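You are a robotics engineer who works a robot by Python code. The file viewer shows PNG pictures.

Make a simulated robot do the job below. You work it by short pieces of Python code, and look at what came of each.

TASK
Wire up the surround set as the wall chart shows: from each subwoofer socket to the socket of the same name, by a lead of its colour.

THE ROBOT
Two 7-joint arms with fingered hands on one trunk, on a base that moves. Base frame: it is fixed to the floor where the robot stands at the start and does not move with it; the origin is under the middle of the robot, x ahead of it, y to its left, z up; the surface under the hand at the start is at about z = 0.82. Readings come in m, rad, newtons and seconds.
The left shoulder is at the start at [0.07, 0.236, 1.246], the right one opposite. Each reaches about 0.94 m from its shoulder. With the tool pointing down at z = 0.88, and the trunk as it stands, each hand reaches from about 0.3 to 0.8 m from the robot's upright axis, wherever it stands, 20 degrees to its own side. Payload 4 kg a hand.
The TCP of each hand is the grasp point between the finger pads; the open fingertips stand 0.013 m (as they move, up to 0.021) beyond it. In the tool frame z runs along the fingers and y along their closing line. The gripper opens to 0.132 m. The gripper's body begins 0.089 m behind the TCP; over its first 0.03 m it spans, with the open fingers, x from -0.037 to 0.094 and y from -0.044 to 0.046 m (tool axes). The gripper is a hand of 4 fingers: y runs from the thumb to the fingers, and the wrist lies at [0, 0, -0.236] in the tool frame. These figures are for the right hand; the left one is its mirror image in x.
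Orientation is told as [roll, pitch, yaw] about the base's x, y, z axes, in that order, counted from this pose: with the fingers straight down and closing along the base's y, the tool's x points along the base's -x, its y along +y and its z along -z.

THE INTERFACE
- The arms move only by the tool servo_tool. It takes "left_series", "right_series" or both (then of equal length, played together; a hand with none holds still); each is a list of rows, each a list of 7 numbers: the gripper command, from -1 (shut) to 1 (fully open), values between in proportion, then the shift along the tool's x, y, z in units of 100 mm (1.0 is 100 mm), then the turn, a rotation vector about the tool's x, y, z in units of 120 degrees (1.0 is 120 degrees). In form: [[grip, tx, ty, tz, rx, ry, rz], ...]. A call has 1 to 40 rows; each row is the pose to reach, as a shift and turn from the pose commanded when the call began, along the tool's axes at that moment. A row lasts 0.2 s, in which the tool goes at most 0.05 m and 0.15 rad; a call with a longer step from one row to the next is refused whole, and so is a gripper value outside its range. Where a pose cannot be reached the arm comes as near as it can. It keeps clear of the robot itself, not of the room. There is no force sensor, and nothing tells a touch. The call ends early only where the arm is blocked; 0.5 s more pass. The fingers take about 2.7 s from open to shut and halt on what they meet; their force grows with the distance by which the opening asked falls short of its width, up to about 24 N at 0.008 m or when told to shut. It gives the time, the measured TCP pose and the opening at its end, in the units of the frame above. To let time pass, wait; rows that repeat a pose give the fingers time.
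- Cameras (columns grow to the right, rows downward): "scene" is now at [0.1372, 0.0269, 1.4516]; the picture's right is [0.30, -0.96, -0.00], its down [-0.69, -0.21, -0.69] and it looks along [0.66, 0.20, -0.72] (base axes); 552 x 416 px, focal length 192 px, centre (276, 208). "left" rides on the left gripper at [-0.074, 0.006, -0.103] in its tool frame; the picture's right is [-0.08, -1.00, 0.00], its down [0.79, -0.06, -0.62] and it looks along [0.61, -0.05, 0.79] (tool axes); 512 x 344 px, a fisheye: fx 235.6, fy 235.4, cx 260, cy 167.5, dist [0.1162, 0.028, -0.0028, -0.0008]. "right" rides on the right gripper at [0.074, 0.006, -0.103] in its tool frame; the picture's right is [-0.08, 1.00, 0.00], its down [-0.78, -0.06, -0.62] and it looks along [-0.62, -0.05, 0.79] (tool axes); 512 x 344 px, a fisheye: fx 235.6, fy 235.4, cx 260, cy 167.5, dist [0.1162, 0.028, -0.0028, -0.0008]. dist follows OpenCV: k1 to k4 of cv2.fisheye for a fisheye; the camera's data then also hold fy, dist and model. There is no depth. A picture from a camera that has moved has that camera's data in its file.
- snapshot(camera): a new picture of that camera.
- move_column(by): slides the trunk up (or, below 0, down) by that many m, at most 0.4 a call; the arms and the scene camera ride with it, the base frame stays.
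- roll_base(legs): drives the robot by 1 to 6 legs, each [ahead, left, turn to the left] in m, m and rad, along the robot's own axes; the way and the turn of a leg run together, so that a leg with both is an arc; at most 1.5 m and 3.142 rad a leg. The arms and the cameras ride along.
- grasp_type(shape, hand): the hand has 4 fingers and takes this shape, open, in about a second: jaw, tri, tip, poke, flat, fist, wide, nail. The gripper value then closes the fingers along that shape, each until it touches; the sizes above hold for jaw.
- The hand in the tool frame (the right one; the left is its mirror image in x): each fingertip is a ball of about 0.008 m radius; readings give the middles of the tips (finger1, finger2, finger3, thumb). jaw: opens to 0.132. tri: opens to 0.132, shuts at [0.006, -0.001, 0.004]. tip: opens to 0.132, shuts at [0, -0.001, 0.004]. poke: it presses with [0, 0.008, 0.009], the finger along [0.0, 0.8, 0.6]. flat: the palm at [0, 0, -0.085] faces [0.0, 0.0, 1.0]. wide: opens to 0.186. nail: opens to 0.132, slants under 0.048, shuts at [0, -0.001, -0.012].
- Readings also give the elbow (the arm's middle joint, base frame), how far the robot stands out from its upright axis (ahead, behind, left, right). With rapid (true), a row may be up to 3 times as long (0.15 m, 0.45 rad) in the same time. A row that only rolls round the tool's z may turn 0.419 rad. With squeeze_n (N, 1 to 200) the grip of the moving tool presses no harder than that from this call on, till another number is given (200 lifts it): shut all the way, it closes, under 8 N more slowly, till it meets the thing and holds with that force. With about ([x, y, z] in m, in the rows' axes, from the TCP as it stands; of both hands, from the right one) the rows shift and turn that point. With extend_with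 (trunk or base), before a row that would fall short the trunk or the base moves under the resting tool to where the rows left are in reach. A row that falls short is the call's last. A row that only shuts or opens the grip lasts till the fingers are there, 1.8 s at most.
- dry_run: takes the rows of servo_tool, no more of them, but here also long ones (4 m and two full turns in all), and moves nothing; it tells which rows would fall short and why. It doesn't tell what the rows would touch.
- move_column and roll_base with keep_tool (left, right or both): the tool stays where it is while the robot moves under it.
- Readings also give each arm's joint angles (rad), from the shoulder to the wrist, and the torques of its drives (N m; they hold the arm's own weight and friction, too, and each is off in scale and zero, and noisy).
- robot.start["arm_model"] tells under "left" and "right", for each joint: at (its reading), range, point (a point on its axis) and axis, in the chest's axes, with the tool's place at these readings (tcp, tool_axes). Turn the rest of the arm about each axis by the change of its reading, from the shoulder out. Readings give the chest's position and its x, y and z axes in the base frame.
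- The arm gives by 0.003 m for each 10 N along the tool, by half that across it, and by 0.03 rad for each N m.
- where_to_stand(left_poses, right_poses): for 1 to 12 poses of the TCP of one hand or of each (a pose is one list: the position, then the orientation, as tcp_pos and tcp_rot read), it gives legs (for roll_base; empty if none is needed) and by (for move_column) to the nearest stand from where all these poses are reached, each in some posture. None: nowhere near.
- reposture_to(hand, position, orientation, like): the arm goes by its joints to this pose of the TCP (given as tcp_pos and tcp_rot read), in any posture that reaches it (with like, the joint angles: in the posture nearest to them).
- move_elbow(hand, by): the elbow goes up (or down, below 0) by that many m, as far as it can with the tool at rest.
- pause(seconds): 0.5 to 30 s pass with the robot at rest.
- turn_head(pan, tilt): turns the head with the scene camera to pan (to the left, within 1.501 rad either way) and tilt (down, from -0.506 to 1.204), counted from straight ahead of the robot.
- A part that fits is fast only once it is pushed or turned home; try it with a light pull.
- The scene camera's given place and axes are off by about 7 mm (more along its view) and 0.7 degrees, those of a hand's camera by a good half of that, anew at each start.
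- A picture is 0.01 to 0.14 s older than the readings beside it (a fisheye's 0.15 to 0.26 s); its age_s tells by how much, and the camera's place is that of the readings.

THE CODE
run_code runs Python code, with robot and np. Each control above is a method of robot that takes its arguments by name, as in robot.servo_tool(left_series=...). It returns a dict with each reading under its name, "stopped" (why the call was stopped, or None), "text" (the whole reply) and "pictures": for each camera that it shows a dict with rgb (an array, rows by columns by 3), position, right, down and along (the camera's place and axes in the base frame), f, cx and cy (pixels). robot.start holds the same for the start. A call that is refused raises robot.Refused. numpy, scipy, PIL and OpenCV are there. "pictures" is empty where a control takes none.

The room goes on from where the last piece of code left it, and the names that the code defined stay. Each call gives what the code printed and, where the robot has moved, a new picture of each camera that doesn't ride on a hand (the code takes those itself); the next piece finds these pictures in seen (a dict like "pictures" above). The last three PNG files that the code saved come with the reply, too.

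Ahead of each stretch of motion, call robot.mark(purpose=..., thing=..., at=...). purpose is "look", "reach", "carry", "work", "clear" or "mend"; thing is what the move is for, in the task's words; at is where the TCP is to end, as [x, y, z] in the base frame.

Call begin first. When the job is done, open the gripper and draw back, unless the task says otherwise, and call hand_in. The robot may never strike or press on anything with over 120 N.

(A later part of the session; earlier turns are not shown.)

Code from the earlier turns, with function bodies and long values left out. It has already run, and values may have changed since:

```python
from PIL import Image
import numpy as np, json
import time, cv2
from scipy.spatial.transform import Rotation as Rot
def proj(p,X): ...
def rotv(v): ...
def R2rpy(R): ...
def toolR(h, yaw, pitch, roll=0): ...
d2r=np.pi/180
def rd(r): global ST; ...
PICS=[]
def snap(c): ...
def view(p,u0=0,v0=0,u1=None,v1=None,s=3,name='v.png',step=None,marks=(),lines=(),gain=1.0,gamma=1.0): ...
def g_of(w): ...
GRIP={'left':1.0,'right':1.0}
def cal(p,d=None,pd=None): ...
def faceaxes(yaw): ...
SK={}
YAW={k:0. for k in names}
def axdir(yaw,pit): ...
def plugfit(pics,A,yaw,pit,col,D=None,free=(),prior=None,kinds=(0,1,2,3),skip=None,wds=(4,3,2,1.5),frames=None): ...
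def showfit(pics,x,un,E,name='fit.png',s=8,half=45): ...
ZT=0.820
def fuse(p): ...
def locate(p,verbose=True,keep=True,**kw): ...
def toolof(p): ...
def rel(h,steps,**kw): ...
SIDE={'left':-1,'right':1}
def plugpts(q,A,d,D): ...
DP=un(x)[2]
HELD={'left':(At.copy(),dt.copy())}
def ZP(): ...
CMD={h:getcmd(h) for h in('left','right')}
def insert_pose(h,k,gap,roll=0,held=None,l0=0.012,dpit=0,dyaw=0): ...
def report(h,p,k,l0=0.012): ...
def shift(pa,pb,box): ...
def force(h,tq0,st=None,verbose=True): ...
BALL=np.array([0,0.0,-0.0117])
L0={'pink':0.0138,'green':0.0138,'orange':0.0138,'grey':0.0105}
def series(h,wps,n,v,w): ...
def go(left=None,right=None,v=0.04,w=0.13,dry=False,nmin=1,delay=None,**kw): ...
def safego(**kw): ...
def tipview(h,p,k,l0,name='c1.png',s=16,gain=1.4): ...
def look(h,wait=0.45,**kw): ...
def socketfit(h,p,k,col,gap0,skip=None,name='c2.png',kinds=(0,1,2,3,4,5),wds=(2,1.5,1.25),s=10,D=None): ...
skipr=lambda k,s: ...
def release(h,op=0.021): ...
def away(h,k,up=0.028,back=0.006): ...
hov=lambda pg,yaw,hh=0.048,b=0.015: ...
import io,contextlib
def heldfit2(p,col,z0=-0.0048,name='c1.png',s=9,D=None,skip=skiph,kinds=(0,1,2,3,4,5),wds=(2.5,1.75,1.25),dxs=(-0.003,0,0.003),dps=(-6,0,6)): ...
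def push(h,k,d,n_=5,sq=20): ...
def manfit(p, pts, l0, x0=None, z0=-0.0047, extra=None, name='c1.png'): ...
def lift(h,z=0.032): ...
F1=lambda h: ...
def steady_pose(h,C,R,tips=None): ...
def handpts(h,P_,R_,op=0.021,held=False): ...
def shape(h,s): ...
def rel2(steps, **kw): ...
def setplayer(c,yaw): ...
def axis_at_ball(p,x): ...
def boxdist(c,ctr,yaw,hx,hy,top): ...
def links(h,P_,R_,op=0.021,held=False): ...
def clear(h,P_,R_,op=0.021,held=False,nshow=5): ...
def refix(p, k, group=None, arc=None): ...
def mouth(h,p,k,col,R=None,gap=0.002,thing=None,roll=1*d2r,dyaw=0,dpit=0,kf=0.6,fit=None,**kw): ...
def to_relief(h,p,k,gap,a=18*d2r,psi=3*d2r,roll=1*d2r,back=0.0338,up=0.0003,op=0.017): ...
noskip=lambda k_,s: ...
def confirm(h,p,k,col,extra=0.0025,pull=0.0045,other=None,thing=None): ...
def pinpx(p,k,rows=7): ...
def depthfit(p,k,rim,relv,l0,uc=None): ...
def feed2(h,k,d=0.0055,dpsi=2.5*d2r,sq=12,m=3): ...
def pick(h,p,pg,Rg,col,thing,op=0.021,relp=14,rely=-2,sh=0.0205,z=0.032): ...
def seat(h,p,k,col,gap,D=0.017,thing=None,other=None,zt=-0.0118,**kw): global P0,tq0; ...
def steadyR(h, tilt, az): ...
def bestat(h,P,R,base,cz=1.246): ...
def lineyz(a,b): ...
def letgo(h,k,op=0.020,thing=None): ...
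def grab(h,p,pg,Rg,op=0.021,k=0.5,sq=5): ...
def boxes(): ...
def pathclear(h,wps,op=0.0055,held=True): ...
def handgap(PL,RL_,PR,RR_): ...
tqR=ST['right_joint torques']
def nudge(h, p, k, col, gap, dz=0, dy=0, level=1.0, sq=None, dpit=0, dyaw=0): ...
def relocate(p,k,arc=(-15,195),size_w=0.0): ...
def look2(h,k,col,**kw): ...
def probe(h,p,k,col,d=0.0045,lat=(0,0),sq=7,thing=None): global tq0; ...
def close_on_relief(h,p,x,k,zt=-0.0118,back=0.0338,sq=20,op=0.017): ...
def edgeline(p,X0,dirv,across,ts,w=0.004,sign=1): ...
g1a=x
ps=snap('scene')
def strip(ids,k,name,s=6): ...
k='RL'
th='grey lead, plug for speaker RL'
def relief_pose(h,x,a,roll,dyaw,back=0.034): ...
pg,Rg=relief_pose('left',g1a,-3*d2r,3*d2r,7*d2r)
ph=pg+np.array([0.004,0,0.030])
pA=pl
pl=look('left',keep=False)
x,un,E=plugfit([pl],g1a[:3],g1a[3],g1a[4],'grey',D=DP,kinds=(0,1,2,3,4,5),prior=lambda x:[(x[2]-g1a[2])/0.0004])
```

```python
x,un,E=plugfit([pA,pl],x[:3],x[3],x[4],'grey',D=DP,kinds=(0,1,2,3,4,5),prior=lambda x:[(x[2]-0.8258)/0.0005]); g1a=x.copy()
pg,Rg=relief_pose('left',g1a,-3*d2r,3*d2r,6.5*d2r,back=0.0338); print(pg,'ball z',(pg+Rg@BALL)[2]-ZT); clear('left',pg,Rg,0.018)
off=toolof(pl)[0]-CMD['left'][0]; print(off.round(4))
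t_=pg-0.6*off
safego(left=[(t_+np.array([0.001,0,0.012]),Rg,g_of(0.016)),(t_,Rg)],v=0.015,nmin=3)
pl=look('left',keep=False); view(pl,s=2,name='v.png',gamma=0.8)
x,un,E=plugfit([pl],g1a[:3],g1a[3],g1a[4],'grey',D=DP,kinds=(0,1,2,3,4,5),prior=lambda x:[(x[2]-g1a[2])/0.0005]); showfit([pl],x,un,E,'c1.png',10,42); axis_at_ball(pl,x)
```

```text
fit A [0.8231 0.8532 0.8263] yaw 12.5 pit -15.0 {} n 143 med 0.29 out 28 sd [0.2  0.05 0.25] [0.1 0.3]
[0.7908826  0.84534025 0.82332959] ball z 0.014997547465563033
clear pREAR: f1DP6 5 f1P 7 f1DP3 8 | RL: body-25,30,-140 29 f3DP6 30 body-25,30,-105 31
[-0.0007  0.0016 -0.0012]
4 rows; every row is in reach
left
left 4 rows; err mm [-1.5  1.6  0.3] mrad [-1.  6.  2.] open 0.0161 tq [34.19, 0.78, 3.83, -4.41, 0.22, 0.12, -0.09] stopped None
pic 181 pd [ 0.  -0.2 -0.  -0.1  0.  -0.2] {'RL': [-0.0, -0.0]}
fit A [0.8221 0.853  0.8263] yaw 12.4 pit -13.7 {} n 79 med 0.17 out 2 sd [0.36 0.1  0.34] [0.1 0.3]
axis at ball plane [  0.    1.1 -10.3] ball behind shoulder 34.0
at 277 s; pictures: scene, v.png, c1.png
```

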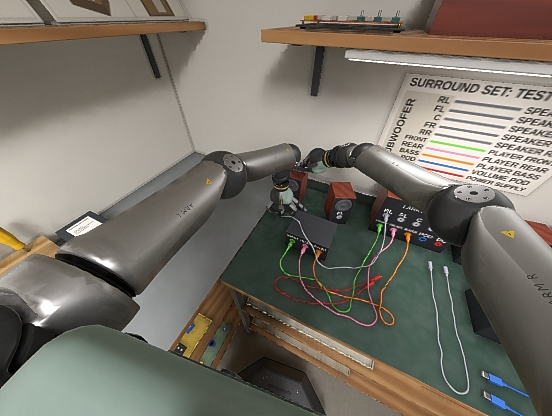

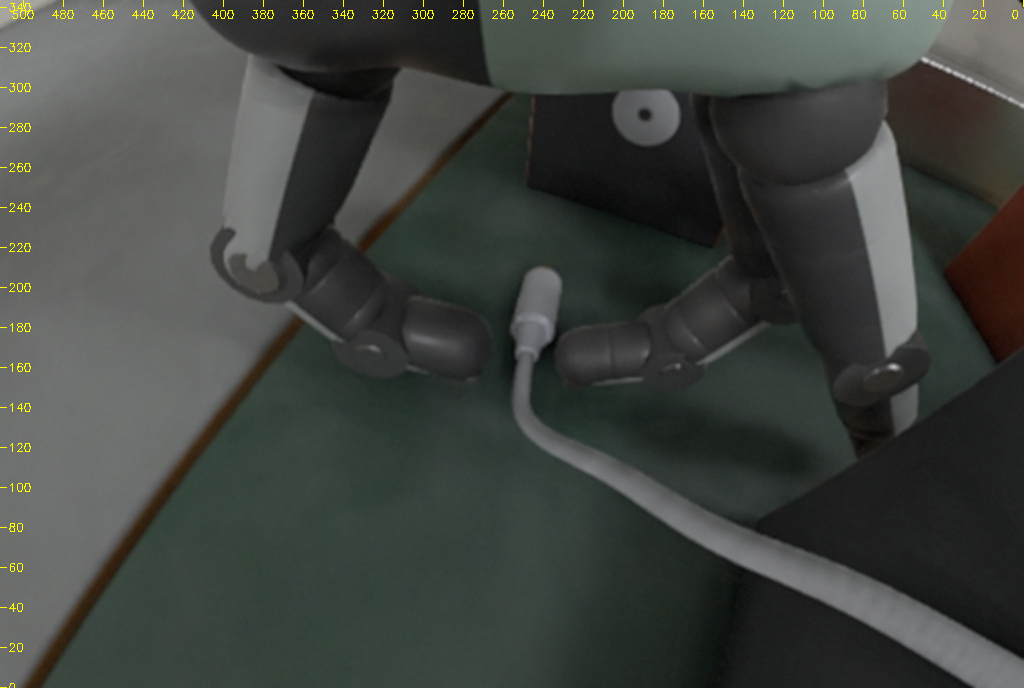

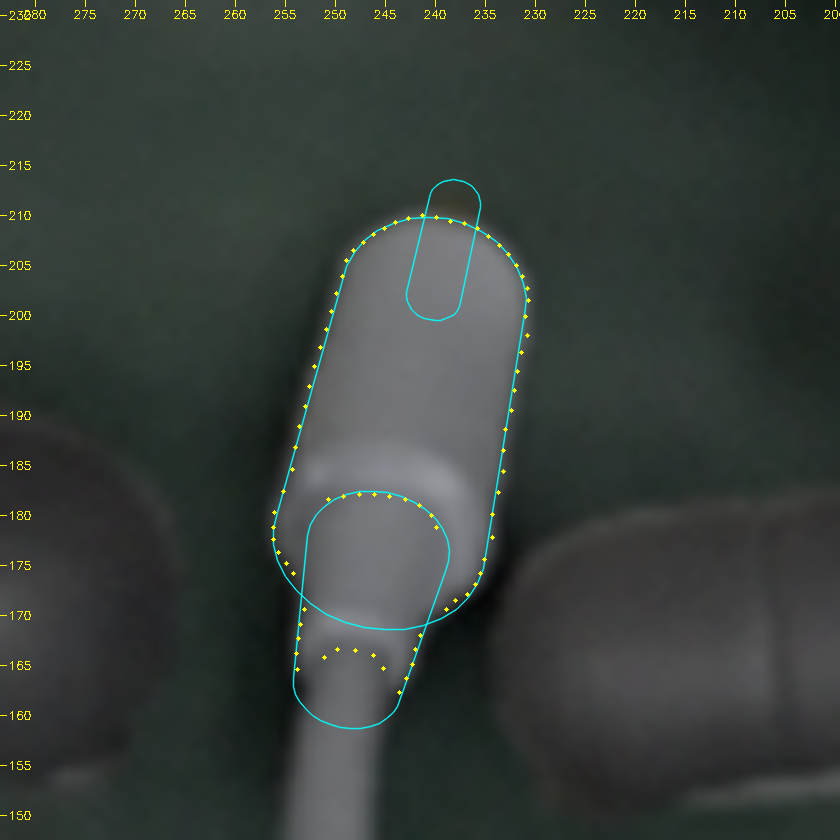

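```python
P_,R_=toolof(pl); sh=R_@np.array([0.0005,0.0009,0.0012]); print(sh.round(4))
rel('left',[(g_of(0.016),sh),(-1,sh)],squeeze_n=20)
pl=look('left',keep=False); view(pl,s=2,name='v.png',gamma=0.8)
def relfit(p,x0,col='grey',name='c1.png',zs=0.001,skip=None):
    h=p['cam']; P_,R_=toolof(p); best_=None
    def axz(x):
        a=R_.T@(x[:3]-P_); d=R_.T@axdir(x[3],x[4]); return a-d*a[0]/d[0]
    def bk(x): return (x[:3]-(P_+R_@BALL))@axdir(x[3],x[4])
    c0=P_+R_@BALL
    for dy in (-4,0,4):
        for dp in (-5,0,5):
            yw,pt=x0[3]+dy*d2r,x0[4]+dp*d2r
            with contextlib.redirect_stdout(io.StringIO()):
                try: x,un,E=plugfit([p],c0+axdir(yw,pt)*bk(x0),yw,pt,col,D=DP,kinds=(0,1,2,3,4,5),skip=skip or (lambda k,s:(k==0 and s>0.8) or k in(3,5)),wds=(2.5,1.75,1.25),prior=lambda x:[(axz(x)[2]+0.0117)/zs])
                except Exception: continue
            pts=plugpts(cal(p),*un(x)); U=proj(cal(p),np.array([pts[j][0] for j,_,_ in E[0]])); res=((U-np.array([a[1] for a in E[0]]))*np.array([a[2] for a in E[0]])).sum(1)
            sc=np.exp(-(res/0.4)**2).sum()-0.3*((axz(x)[2]+0.0117)/zs)**2
            if best_ is None or sc>best_[0]: best_=(sc,x,un,E)
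    sc,x,un,E=best_; At=R_.T@(x[:3]-P_); dt=R_.T@axdir(x[3],x[4]); HELD[h]=(At,dt)
    if name: showfit([p],x,un,E,name,10,42)
    print('held: score %.0f of %d; in tool'%(sc,len(E[0])),(At*1000).round(1),'rel pitch %.1f yaw %.1f'%(np.arctan2(dt[2],abs(dt[0]))/d2r,np.arcsin(dt[1])/d2r),'axis at x=0',(axz(x)*1000).round(1),'ball behind %.1f'%(bk(x)*1000),'world yaw %.1f pit %.1f'%(x[3]/d2r,x[4]/d2r))
    return x
x=relfit(pl,x)
```

```text
[ 0.0007 -0.0008 -0.0012]
left 2 rows; err mm [-1.   1.3  0.2] mrad [-1.  6.  2.] open 0.0012 tq [33.76, 0.72, 3.43, -5.09, 0.22, 0.16, -0.08] stopped None
pic 182 pd [-0.1 -0.1 -0.2 -0.1  0.2 -0.1] {'RL': [-0.0, -0.1]}
held: score 39 of 49; in tool [32.8 -0.7 -6.6] rel pitch 11.7 yaw -0.1 axis at x=0 [  0.   -0.6 -13.4] ball behind 33.2 world yaw 18.4 pit -15.0
at 279 s; pictures: scene, v.png, c1.png
```

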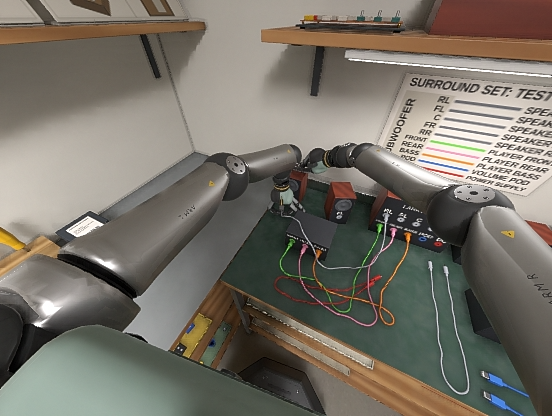

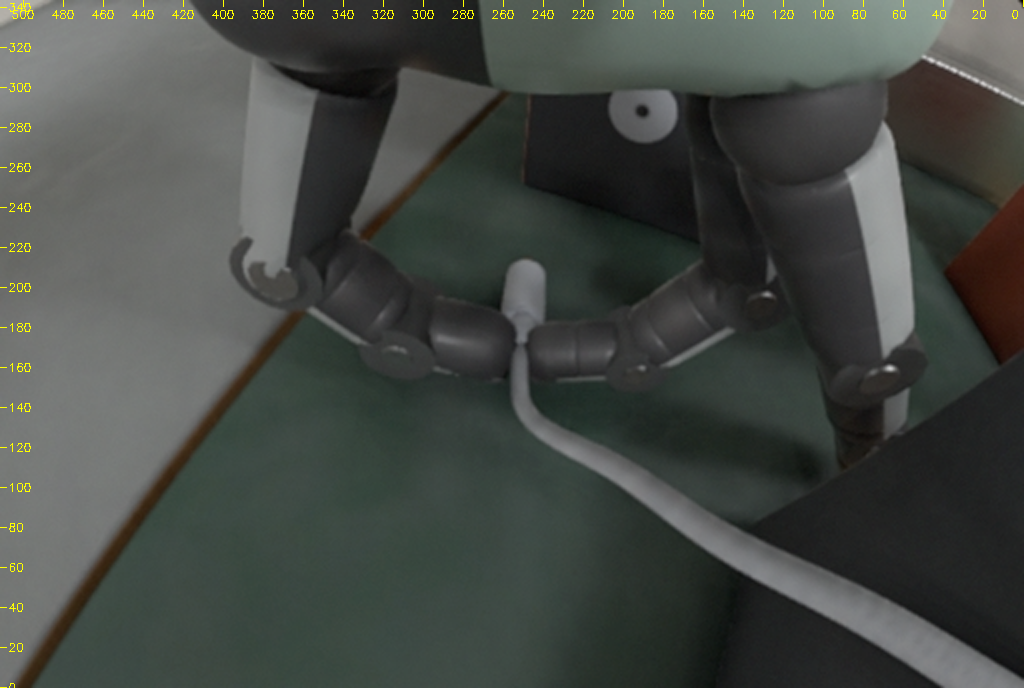

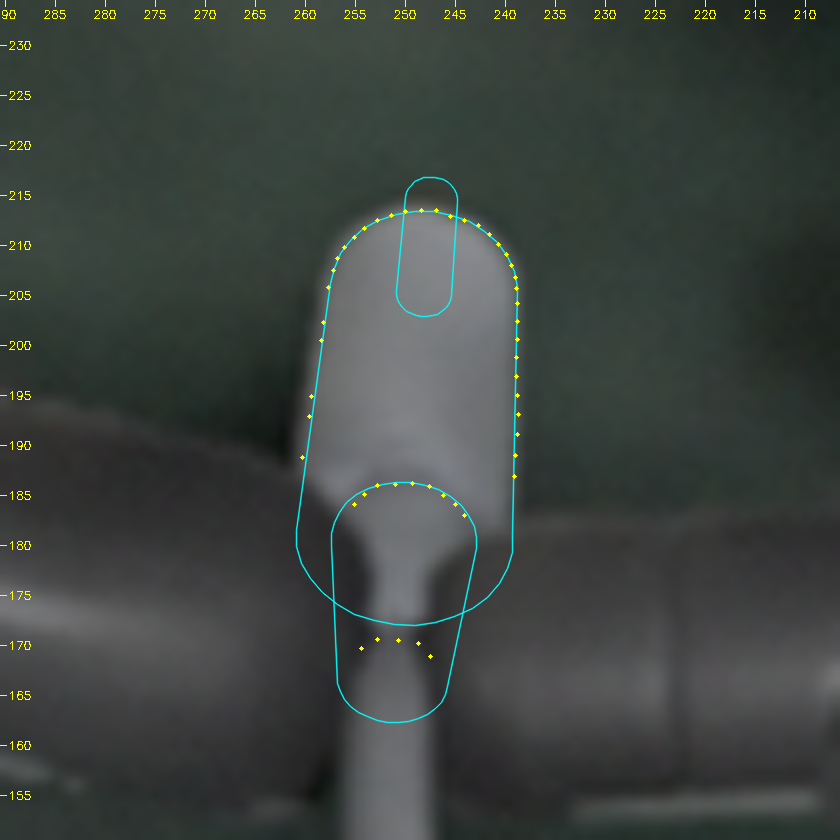

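```python
tp=insert_pose('left',k,0.007,1*d2r,l0=L0['grey'],dyaw=1*d2r); print(tp[0],R2rpy(tp[1]))
clear('left',*tp,0.002,True)
P_,R_=CMD['left']
mid=(P_+np.array([0.008,0,0.018]),rotv(Rot.from_matrix(tp[1]@R_.T).as_rotvec()*0.1)@R_)
pathclear('left',[mid,tp],0.002,True); go(left=[mid,tp],v=0.012,w=0.07,dry=True)
tp2=insert_pose('left',k,-0.0102,1*d2r,l0=L0['grey']); clear('left',*tp2,0.002,True); print(handgap(*tp2,*CMD['right']))
```

```text
[0.82566999 0.83838204 0.85116734] [ 0.01769146  0.20403742 -3.11134092]
clear pREAR: f1DP6 9 f1P 9 f1DP3 11 | RL: f3P 28 body-25,30,-105 29 f3PK3 29
left path {'pREAR': (np.float64(0.006), 'f1DP6', [0.792, 0.844, 0.824]), 'RL': (np.float64(0.022), 'body-25,30,-105', [0.812, 0.843, 0.847])}
9 rows; every row is in reach
left
clear pREAR: f1P 24 f1DP6 25 f1PK3 26 | RL: body-25,-30,-105 12 body-25,30,-105 12 f3PK3 13
(np.float64(0.022), 'body-25,30,-105', 'f3P')
at 279 s; pictures: scene
```

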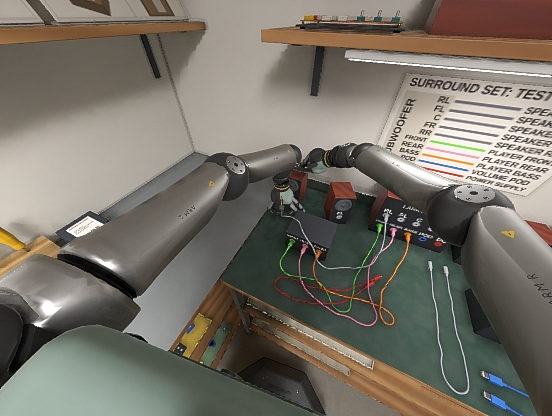

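```python
robot.mark(purpose='mend',thing=th,at=[float(a) for a in tp[0]])
go(left=[mid,tp],v=0.012,w=0.07,squeeze_n=20)
def heldx(p):
    P_,R_=toolof(p); At,dt=HELD[p['cam']]; d=R_@dt; return np.r_[P_+R_@At,np.arctan2(d[1],d[0]),np.arcsin(d[2])]
def look3(h,k,col,**kw):
    time.sleep(0.45); p=locate(fuse(snap(h)),keep=False,verbose=False); relocate(p,k); relfit(p,heldx(p),col,**kw); report(h,p,k,L0[col]); tipview(h,p,k,L0[col],name='c2.png'); return p
pl=look3('left',k,'grey'); view(pl,s=2,name='v.png',gamma=0.8)
```

```text
left 9 rows; err mm [-0.5  0.6 -0.5] mrad [-2.  8.  3.] open 0.0011 tq [33.15, 0.27, 5.99, -3.99, 0.49, -0.12, -0.15] stopped None
pic 183 ring [244.9 219. ] n 59 others [] pd [-0.   0.3  0.   0.1 -0.   0.3] dist 163.4 by size 165.7
held: score 36 of 47; in tool [32.8 -1.  -6.4] rel pitch 12.8 yaw -1.2 axis at x=0 [  0.   -0.3 -13.8] ball behind 33.2 world yaw 3.0 pit -1.5
tip - socket mm: depth -7.0 left 1.9 up -1.1 | axis yaw 2.4 pitch -1.5
at 282 s; pictures: scene, c1.png, c2.png, v.png
```

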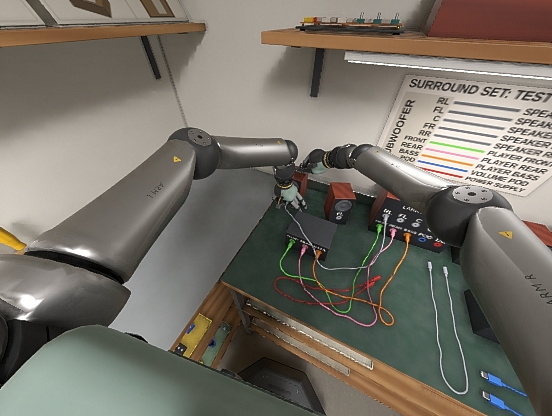

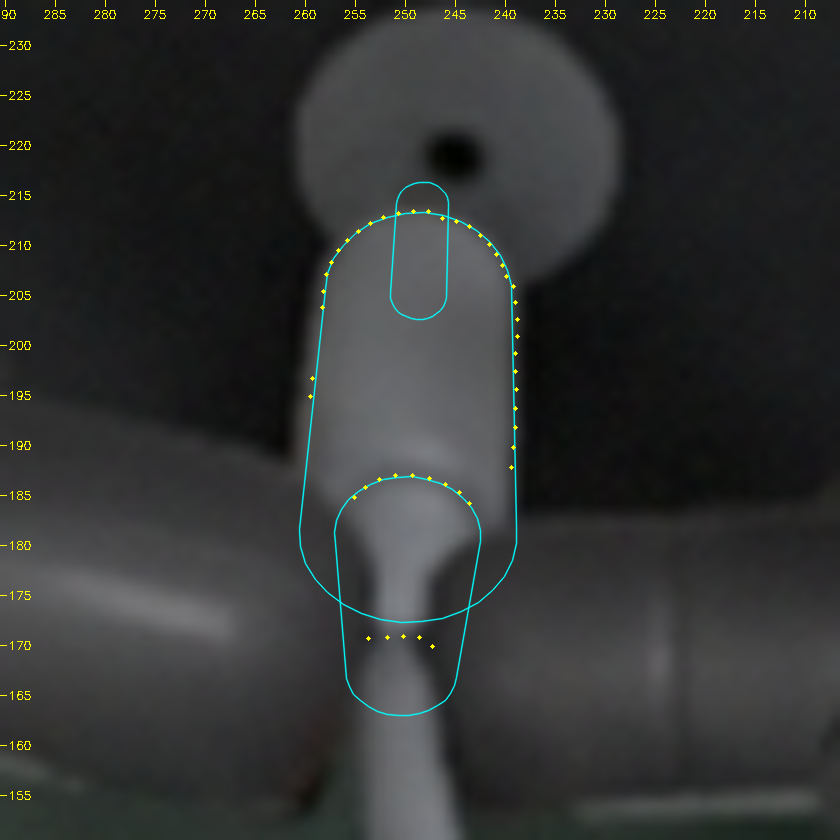

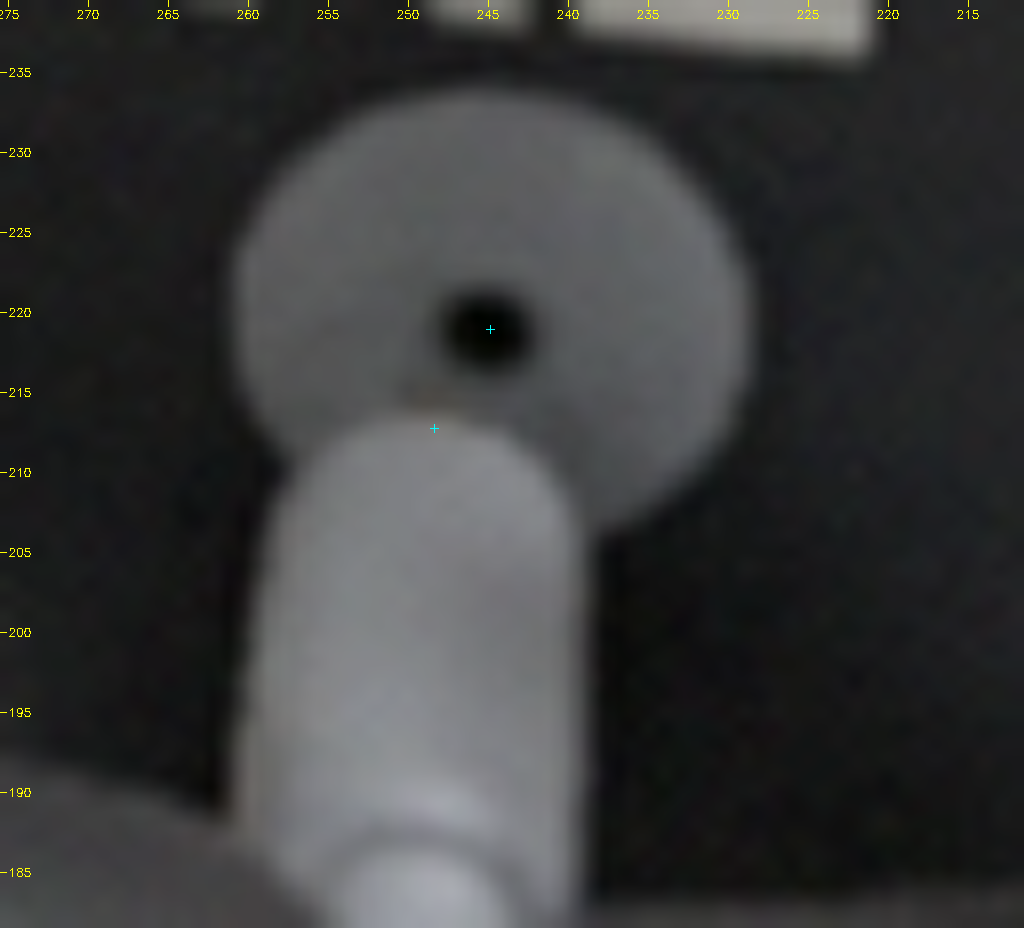

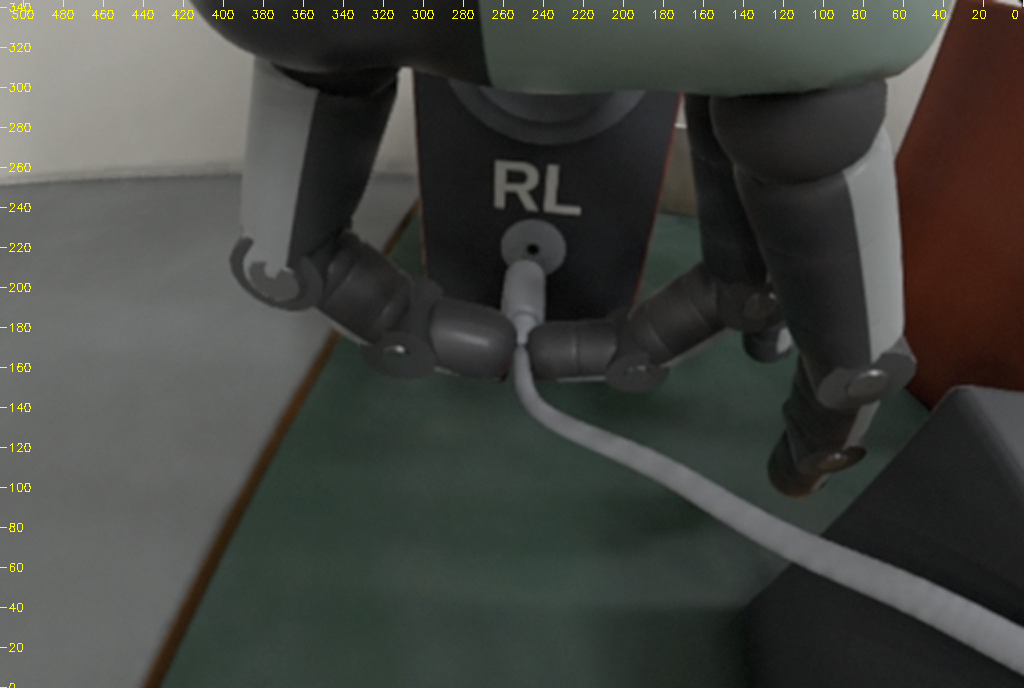

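```python
p182=PICS[182]; x0=heldx(p182); print(x0)
sk_=lambda k,s:(k==0 and s>0.8) or k in(3,5)
for zz in (0.8259,):
    v_=x0[:3]-cal(p182)['position']; A0=cal(p182)['position']+v_*(zz-cal(p182)['position'][2])/v_[2]
    x,un,E=plugfit([p182],A0,x0[3],x0[4],'grey',D=DP,kinds=(0,1,2,3,4,5),skip=sk_,wds=(2,1.5),prior=lambda x:[(x[2]-zz)/0.0001]); axis_at_ball(p182,x); showfit([p182],x,un,E,'c1.png',10,42)
    P_,R_=toolof(p182); HELD['left']=(R_.T@(x[:3]-P_),R_.T@axdir(x[3],x[4])); print(HELD['left'])
    report('left',pl,k,L0['grey'])
print(shift(p182,pl,(241,178,257,200)),shift(p182,pl,(244,168,256,190)))
def colprof(p,u,v0,v1):
    Y=p['rgb'].astype(float)@np.array([0.299,0.587,0.114]); return Y[v0:v1,u-1:u+2].mean(1).round(0)
for p in(p182,pl): print(colprof(p,249,208,219),colprof(p,250,165,192))
```

```text
[ 0.82208531  0.85711213  0.82664574  0.34093834 -0.2819168 ]
fit A [0.8232 0.8574 0.8259] yaw 18.8 pit -14.8 {} n 53 med 0.29 out 2 sd [0.14 0.07 0.1 ] [0.2 0.2]
axis at ball plane [  0.   -0.6 -12.6] ball behind shoulder 34.5
(array([ 0.0339826 , -0.00092246, -0.00571929]), array([ 0.98001721, -0.00789375,  0.19875601]))
tip - socket mm: depth -5.7 left 1.7 up -1.2 | axis yaw 1.6 pitch -0.2
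(array([ 0.44, -1.8 ]), 0.823) (array([-0.11,  0.02]), 0.959)
[105. 106. 107. 107. 109.  99.  60.  37.  37.  38.  39.] [ 73.  69.  65.  60.  55.  50.  48.  63.  85.  93.  93.  91.  91.  91.  90.  88.  86.  87.  88.  88.  85.  80.  82.  89.  97.  96. 100.]
[72. 72. 71. 71. 69. 61. 41. 35. 36. 35. 33.] [82. 78. 72. 65. 57. 49. 51. 75. 92. 96. 96. 95. 94. 95. 95. 94. 92. 92. 94. 95. 92. 83. 71. 77. 89. 91. 86.]
at 282 s; pictures: c1.png
```

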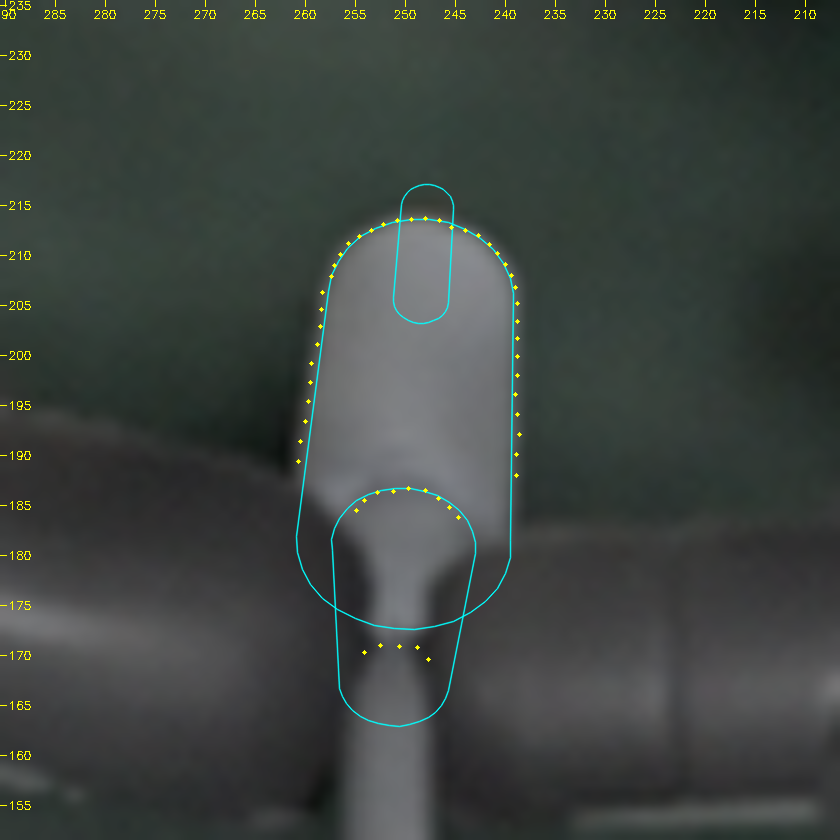

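```python
HELD['left']=(np.array([0.0337,-0.001,-0.0059]),np.array([0.979,-0.012,0.2035])); HK=HELD['left']
nudge('left',pl,k,'grey',0.0008,dyaw=-0.3*d2r)
def look4(h,k,col):
    time.sleep(0.45); p=locate(fuse(snap(h)),keep=False,verbose=False); relocate(p,k); report(h,p,k,L0[col]); tipview(h,p,k,L0[col],name='c2.png'); return p
p0_=pl; pl=look4('left',k,'grey'); print(shift(p0_,pl,(244,168,256,190))); relfit(pl,heldx(pl)); report('left',pl,k,L0['grey']); HELD['left']=HK
```

```text
nudge [ 5.3 -0.1  0.8] [ 0.  -0.5 -2.2]
left 2 rows; err mm [-0.6  1.   0.2] mrad [-4.  6. -1.] open 0.0009 tq [33.23, 0.24, 5.62, -4.26, 0.53, -0.18, -0.14] stopped None
pic 184 ring [249.  214.7] n 60 others [] pd [-0.5 -0.4 -0.8 -0.2  0.8 -0.3] dist 159.8 by size 161.2
tip - socket mm: depth -1.3 left -0.6 up -0.2 | axis yaw -0.6 pitch 0.0
(array([0.04, 0.02]), 0.983)
held: score 34 of 46; in tool [33.6 -1.  -5.7] rel pitch 12.6 yaw -0.9 axis at x=0 [  0.   -0.4 -13.2] ball behind 34.1 world yaw 0.2 pit -0.8
tip - socket mm: depth -1.3 left -0.6 up -0.6 | axis yaw -0.4 pitch -0.8
at 283 s; pictures: scene, c2.png, c1.png
```

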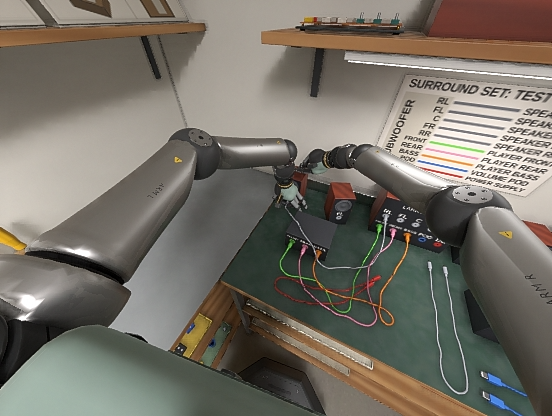

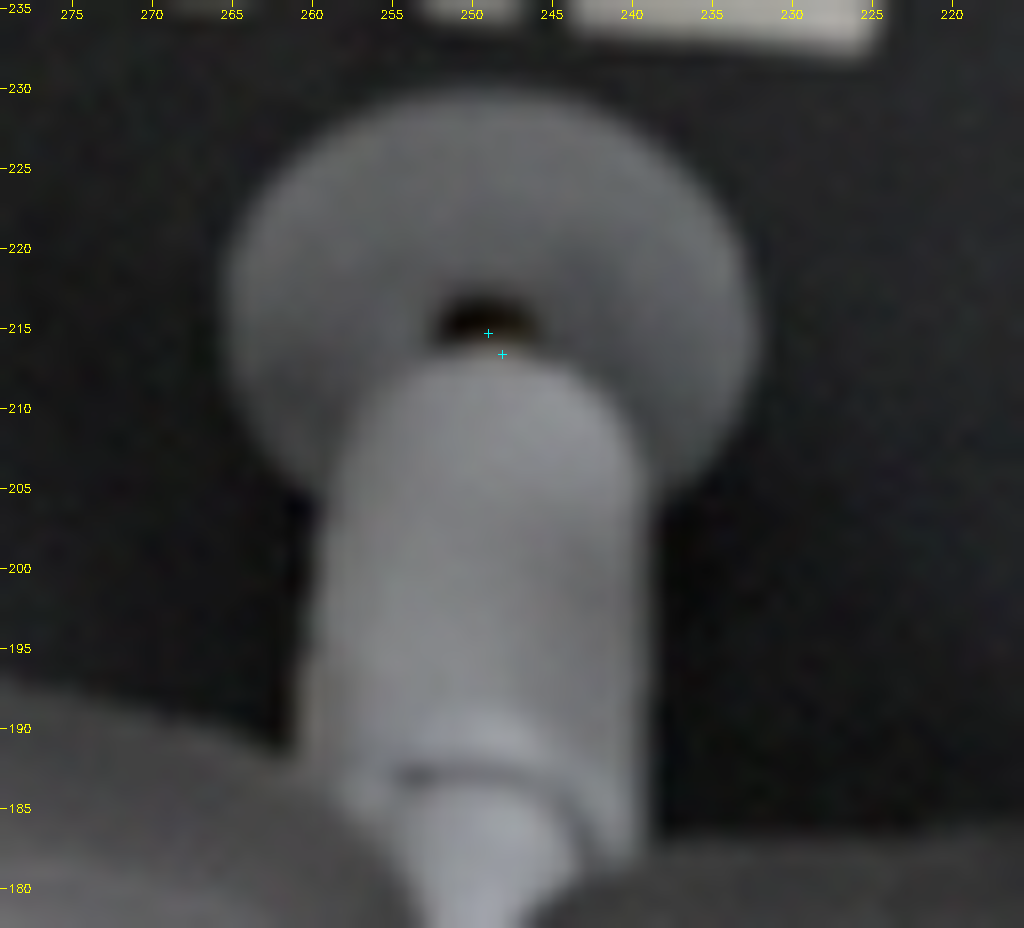

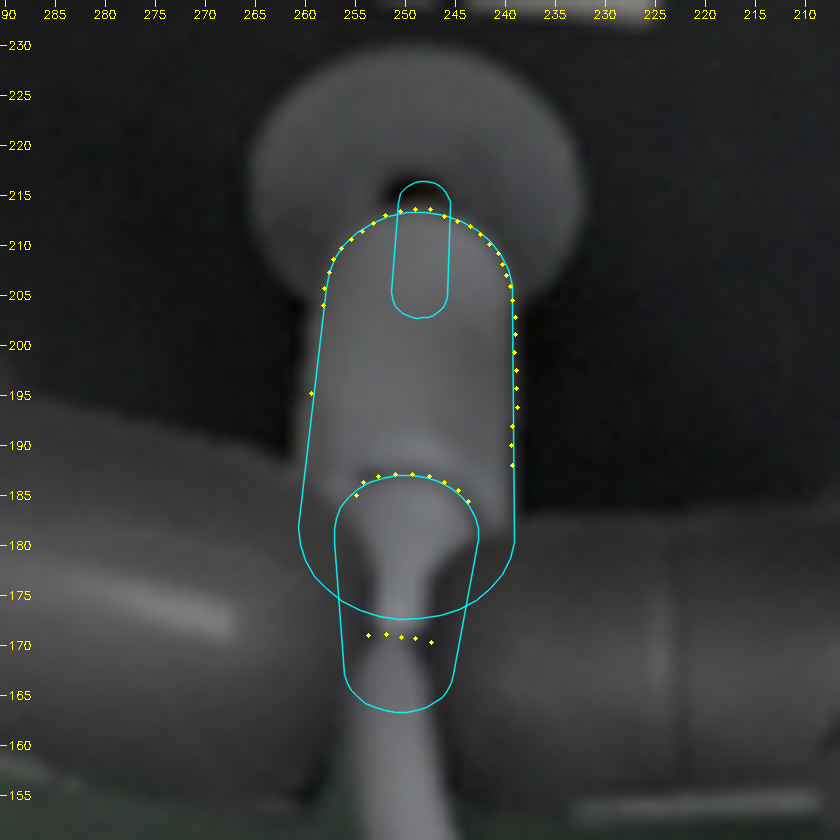

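```python
n,e1,e2=faceaxes(YAW[k]); tq0=ST['left_joint torques']; P0=toolof(pl)[0]; l=e1*0.0005+e2*0.0003
robot.mark(purpose='work',thing=th,at=[float(a) for a in CMD['left'][0]+n*0.0115])
rel('left',[(-1,n*0.001+l),(-1,n*0.003+l),(-1,n*0.0052+l)],squeeze_n=20); force('left',tq0)
p0_=pl; pl=look4('left',k,'grey'); print('travel',((toolof(pl)[0]-P0)*1000).round(1),shift(p0_,pl,(244,168,256,190))); relfit(pl,heldx(pl)); report('left',pl,k,L0['grey']); HELD['left']=HK
```

```text
left 3 rows; err mm [-1.3 -0.5 -1.7] mrad [-2.  8.  0.] open 0.0009 tq [34.51, 0.61, 5.64, -5.46, 1.34, -0.47, -0.14] stopped None
force on world N [ 2.9 -0.8  0. ] res [ 0.11  0.61 -0.5  -0.47  0.04  0.09  0.  ]
pic 185 ring [249.  211.3] n 58 others [] pd [ 0.1 -0.8  0.2 -0.4 -0.2 -0.6] dist 155.6 by size 158.9
tip - socket mm: depth 3.5 left -0.5 up -0.4 | axis yaw -0.6 pitch -0.0
travel [ 4.7  0.1 -0.1] (array([-0.01, -0.23]), 0.985)
held: score 31 of 52; in tool [30.2 -1.4 -8.4] rel pitch 13.7 yaw -1.7 axis at x=0 [  0.   -0.5 -15.8] ball behind 30.1 world yaw 1.0 pit -2.0
tip - socket mm: depth -0.5 left 0.2 up 1.0 | axis yaw 0.4 pitch -2.0
at 284 s; pictures: scene, c2.png, c1.png
```

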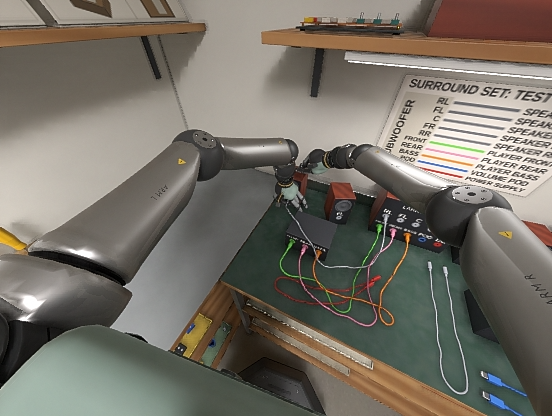

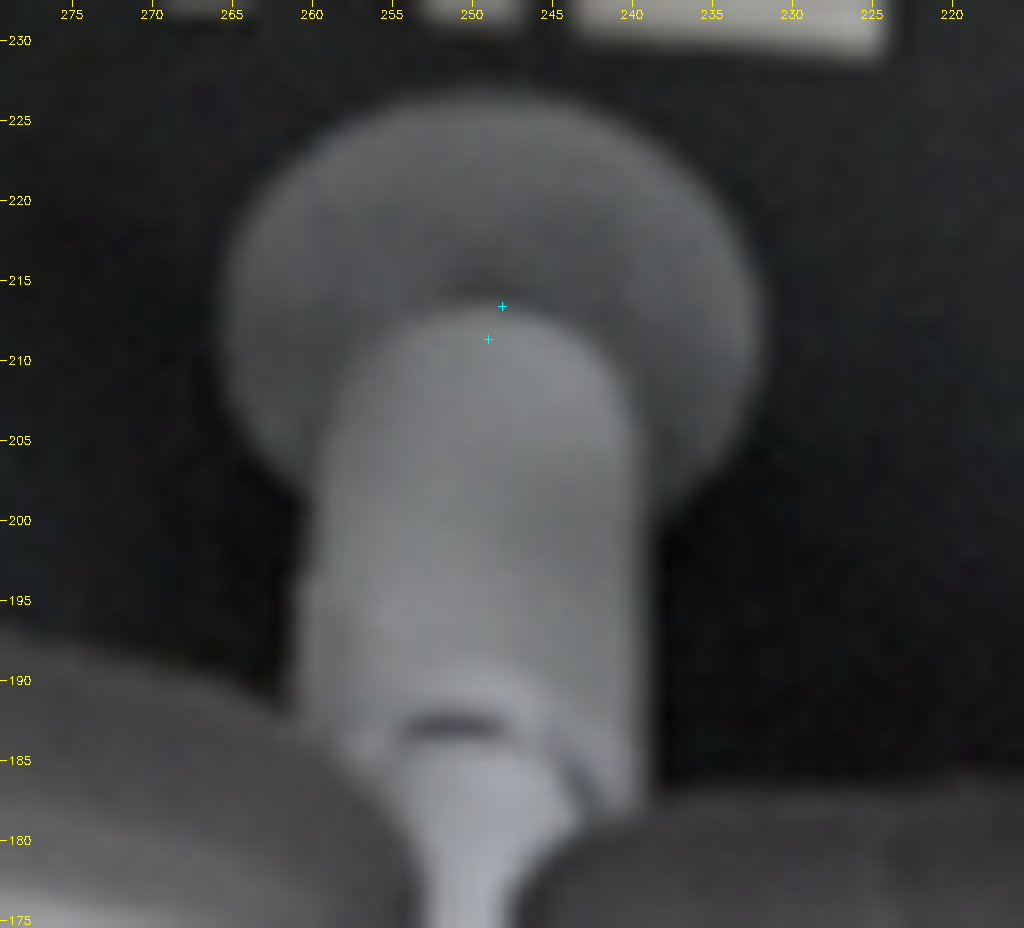

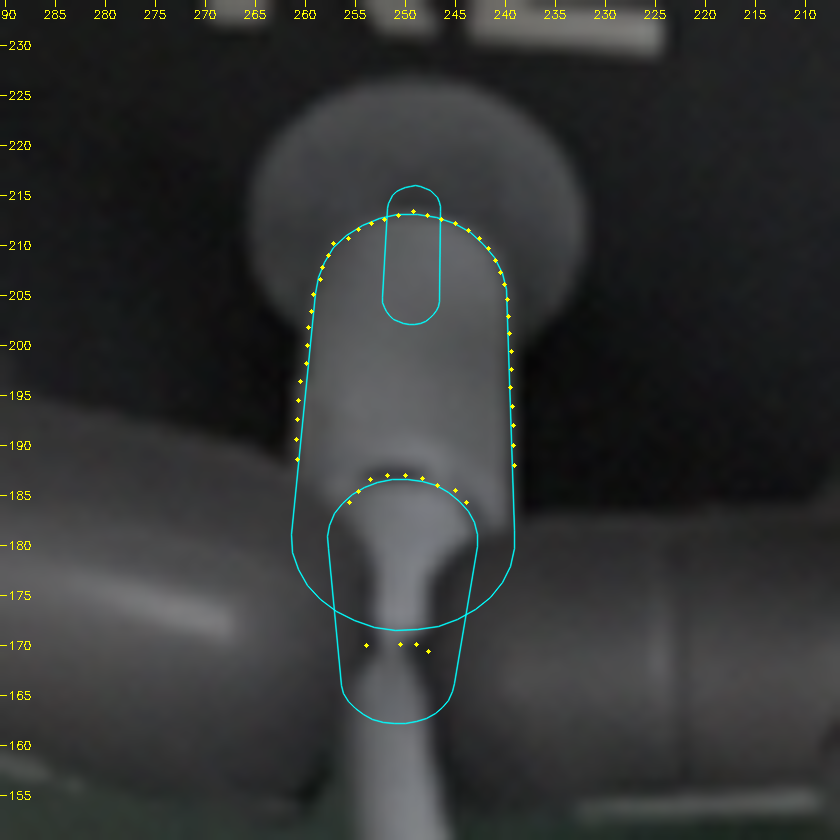

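```python
l=e1*0.0002+e2*0.0004
rel('left',[(-1,n*0.003+l*0.6),(-1,n*0.006+l)],squeeze_n=20); force('left',tq0)
p0_=pl; pl=look4('left',k,'grey'); print('travel',((toolof(pl)[0]-P0)*1000).round(1),shift(p0_,pl,(244,168,256,190))); x=socketfit('left',pl,k,'grey',0.003,skip=skipr,name='c1.png'); axis_at_ball(pl,x); HELD['left']=HK; force('right',tqR)
```

```text
left 2 rows; err mm [-3.3 -0.3 -1.7] mrad [ 1.  5. -0.] open 0.001 tq [38.61, 1.15, 6.54, -7.1, 2.39, -1.25, -0.11] stopped None
force on world N [ 7.1 -1.   3.6] res [ 0.26  0.85 -0.55 -0.24  0.05  0.09  0.03]
pic 186 ring [249.1 209.4] n 59 others [] pd [-0.4 -0.3 -0.7 -0.1  0.7 -0.2] dist 152.6 by size 153.5
tip - socket mm: depth 6.7 left -0.6 up -0.8 | axis yaw -0.6 pitch 0.1
travel [ 7.9  0.2 -0.6] (array([-0.04, -0.03]), 0.962)
fit A [0.8661 0.8404 0.8653] yaw 0.1 pit -8.9 {} n 44 med 0.13 out 0 sd [0.69 0.05 0.37] [0.3 0.3]
  score 34 gap 7.5 mm; in tool [30.1 -1.4 -8.5]
axis at ball plane [  0.   -0.8 -20. ] ball behind shoulder 29.3
force on world N [ -5.9   0.3 -21.8] res [-0.25  0.79 -0.34  0.61  0.05 -0.01  0.06]
at 285 s; pictures: scene, c2.png, c1.png
```

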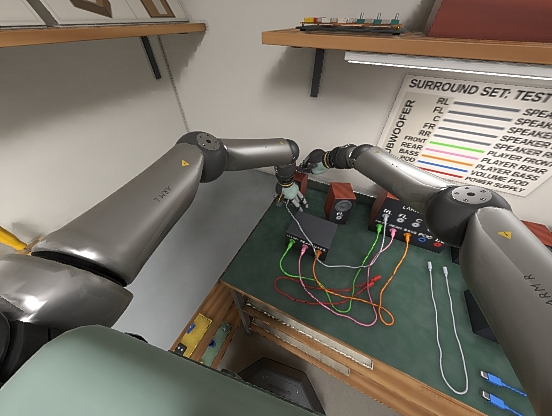

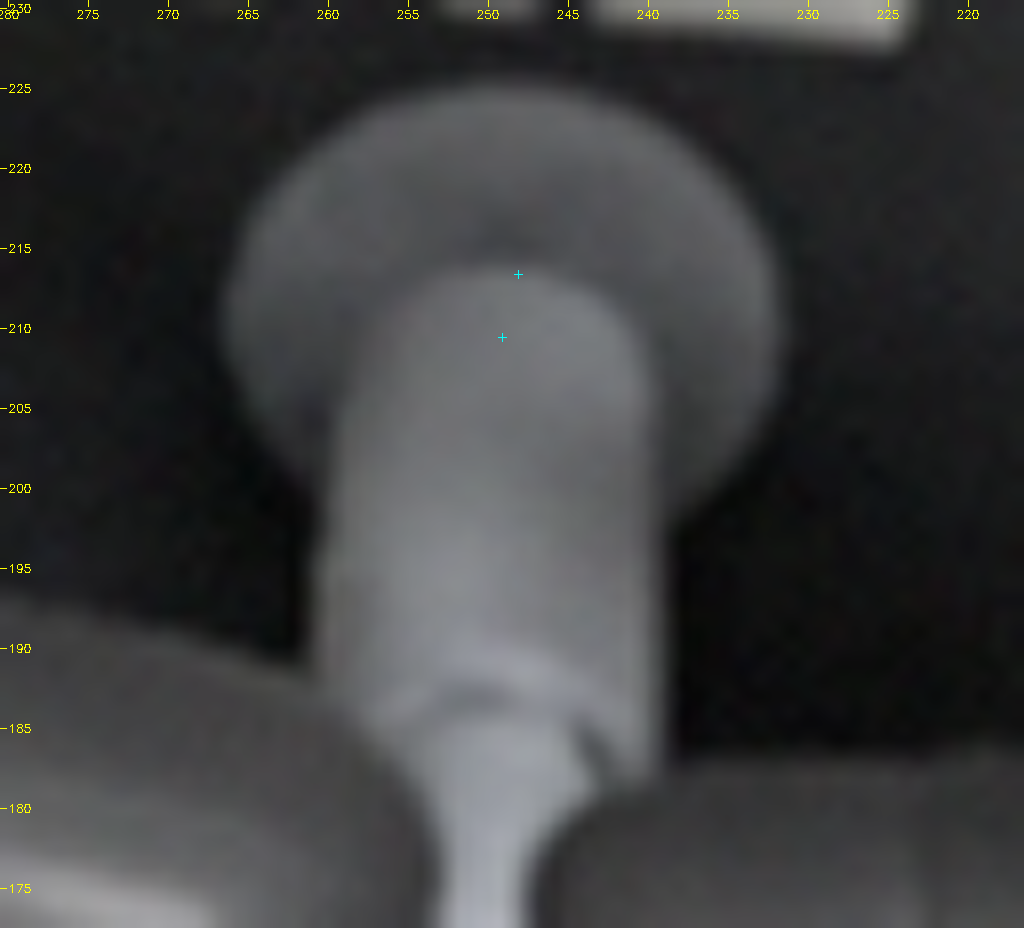

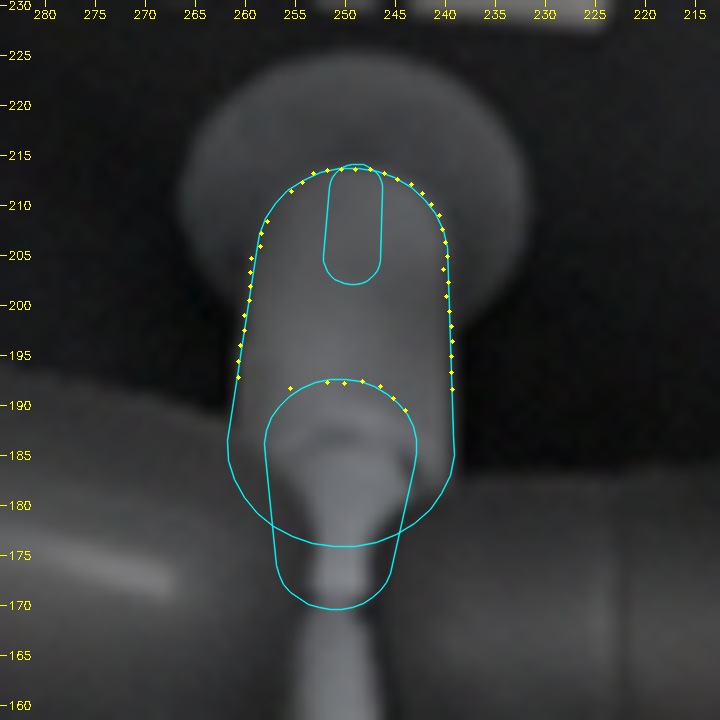

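```python
rel2({'left':[(-1,n*0.003),(-1,n*0.006),(-1,n*0.0085)],'right':[(GRIP['right'],np.array([-0.002,0,-0.002])*f) for f in(0.4,0.8,1)]},squeeze_n=20); force('left',tq0); force('right',tqR)
p0_=pl; pl=look4('left',k,'grey'); print('travel',((toolof(pl)[0]-P0)*1000).round(1),shift(p0_,pl,(244,168,256,190))); P_,R_=toolof(pl); print('ball from face',(SK[k]-P_-R_@BALL)@n); view(pl,s=2,name='v.png',gamma=0.8)
```

```text
left 3 rows; err mm [-5.8 -0.9 -2.5] open 0.0014 stopped None
right 3 rows; err mm [ 4.2 -1.7 16.3] open 0.0001 stopped None
force on world N [12.7 -2.2  5. ] res [ 0.15  0.52 -0.98 -0.81  0.06  0.14  0.04]
force on world N [ -9.7   0.7 -22.9] res [ 0.31  1.18 -0.05  1.41  0.02 -0.06  0.13]
pic 187 ring [248.6 205.3] n 60 others [] pd [ 0.1  0.3  0.1  0.1 -0.1  0.2] dist 146.7 by size 148.1
tip - socket mm: depth 13.0 left -0.1 up -1.6 | axis yaw -0.5 pitch 0.1
travel [14.3  0.6 -1.4] (array([-0.22, -0.16]), 0.974)
ball from face 0.0313634161059
at 286 s; pictures: scene, c2.png, v.png
```

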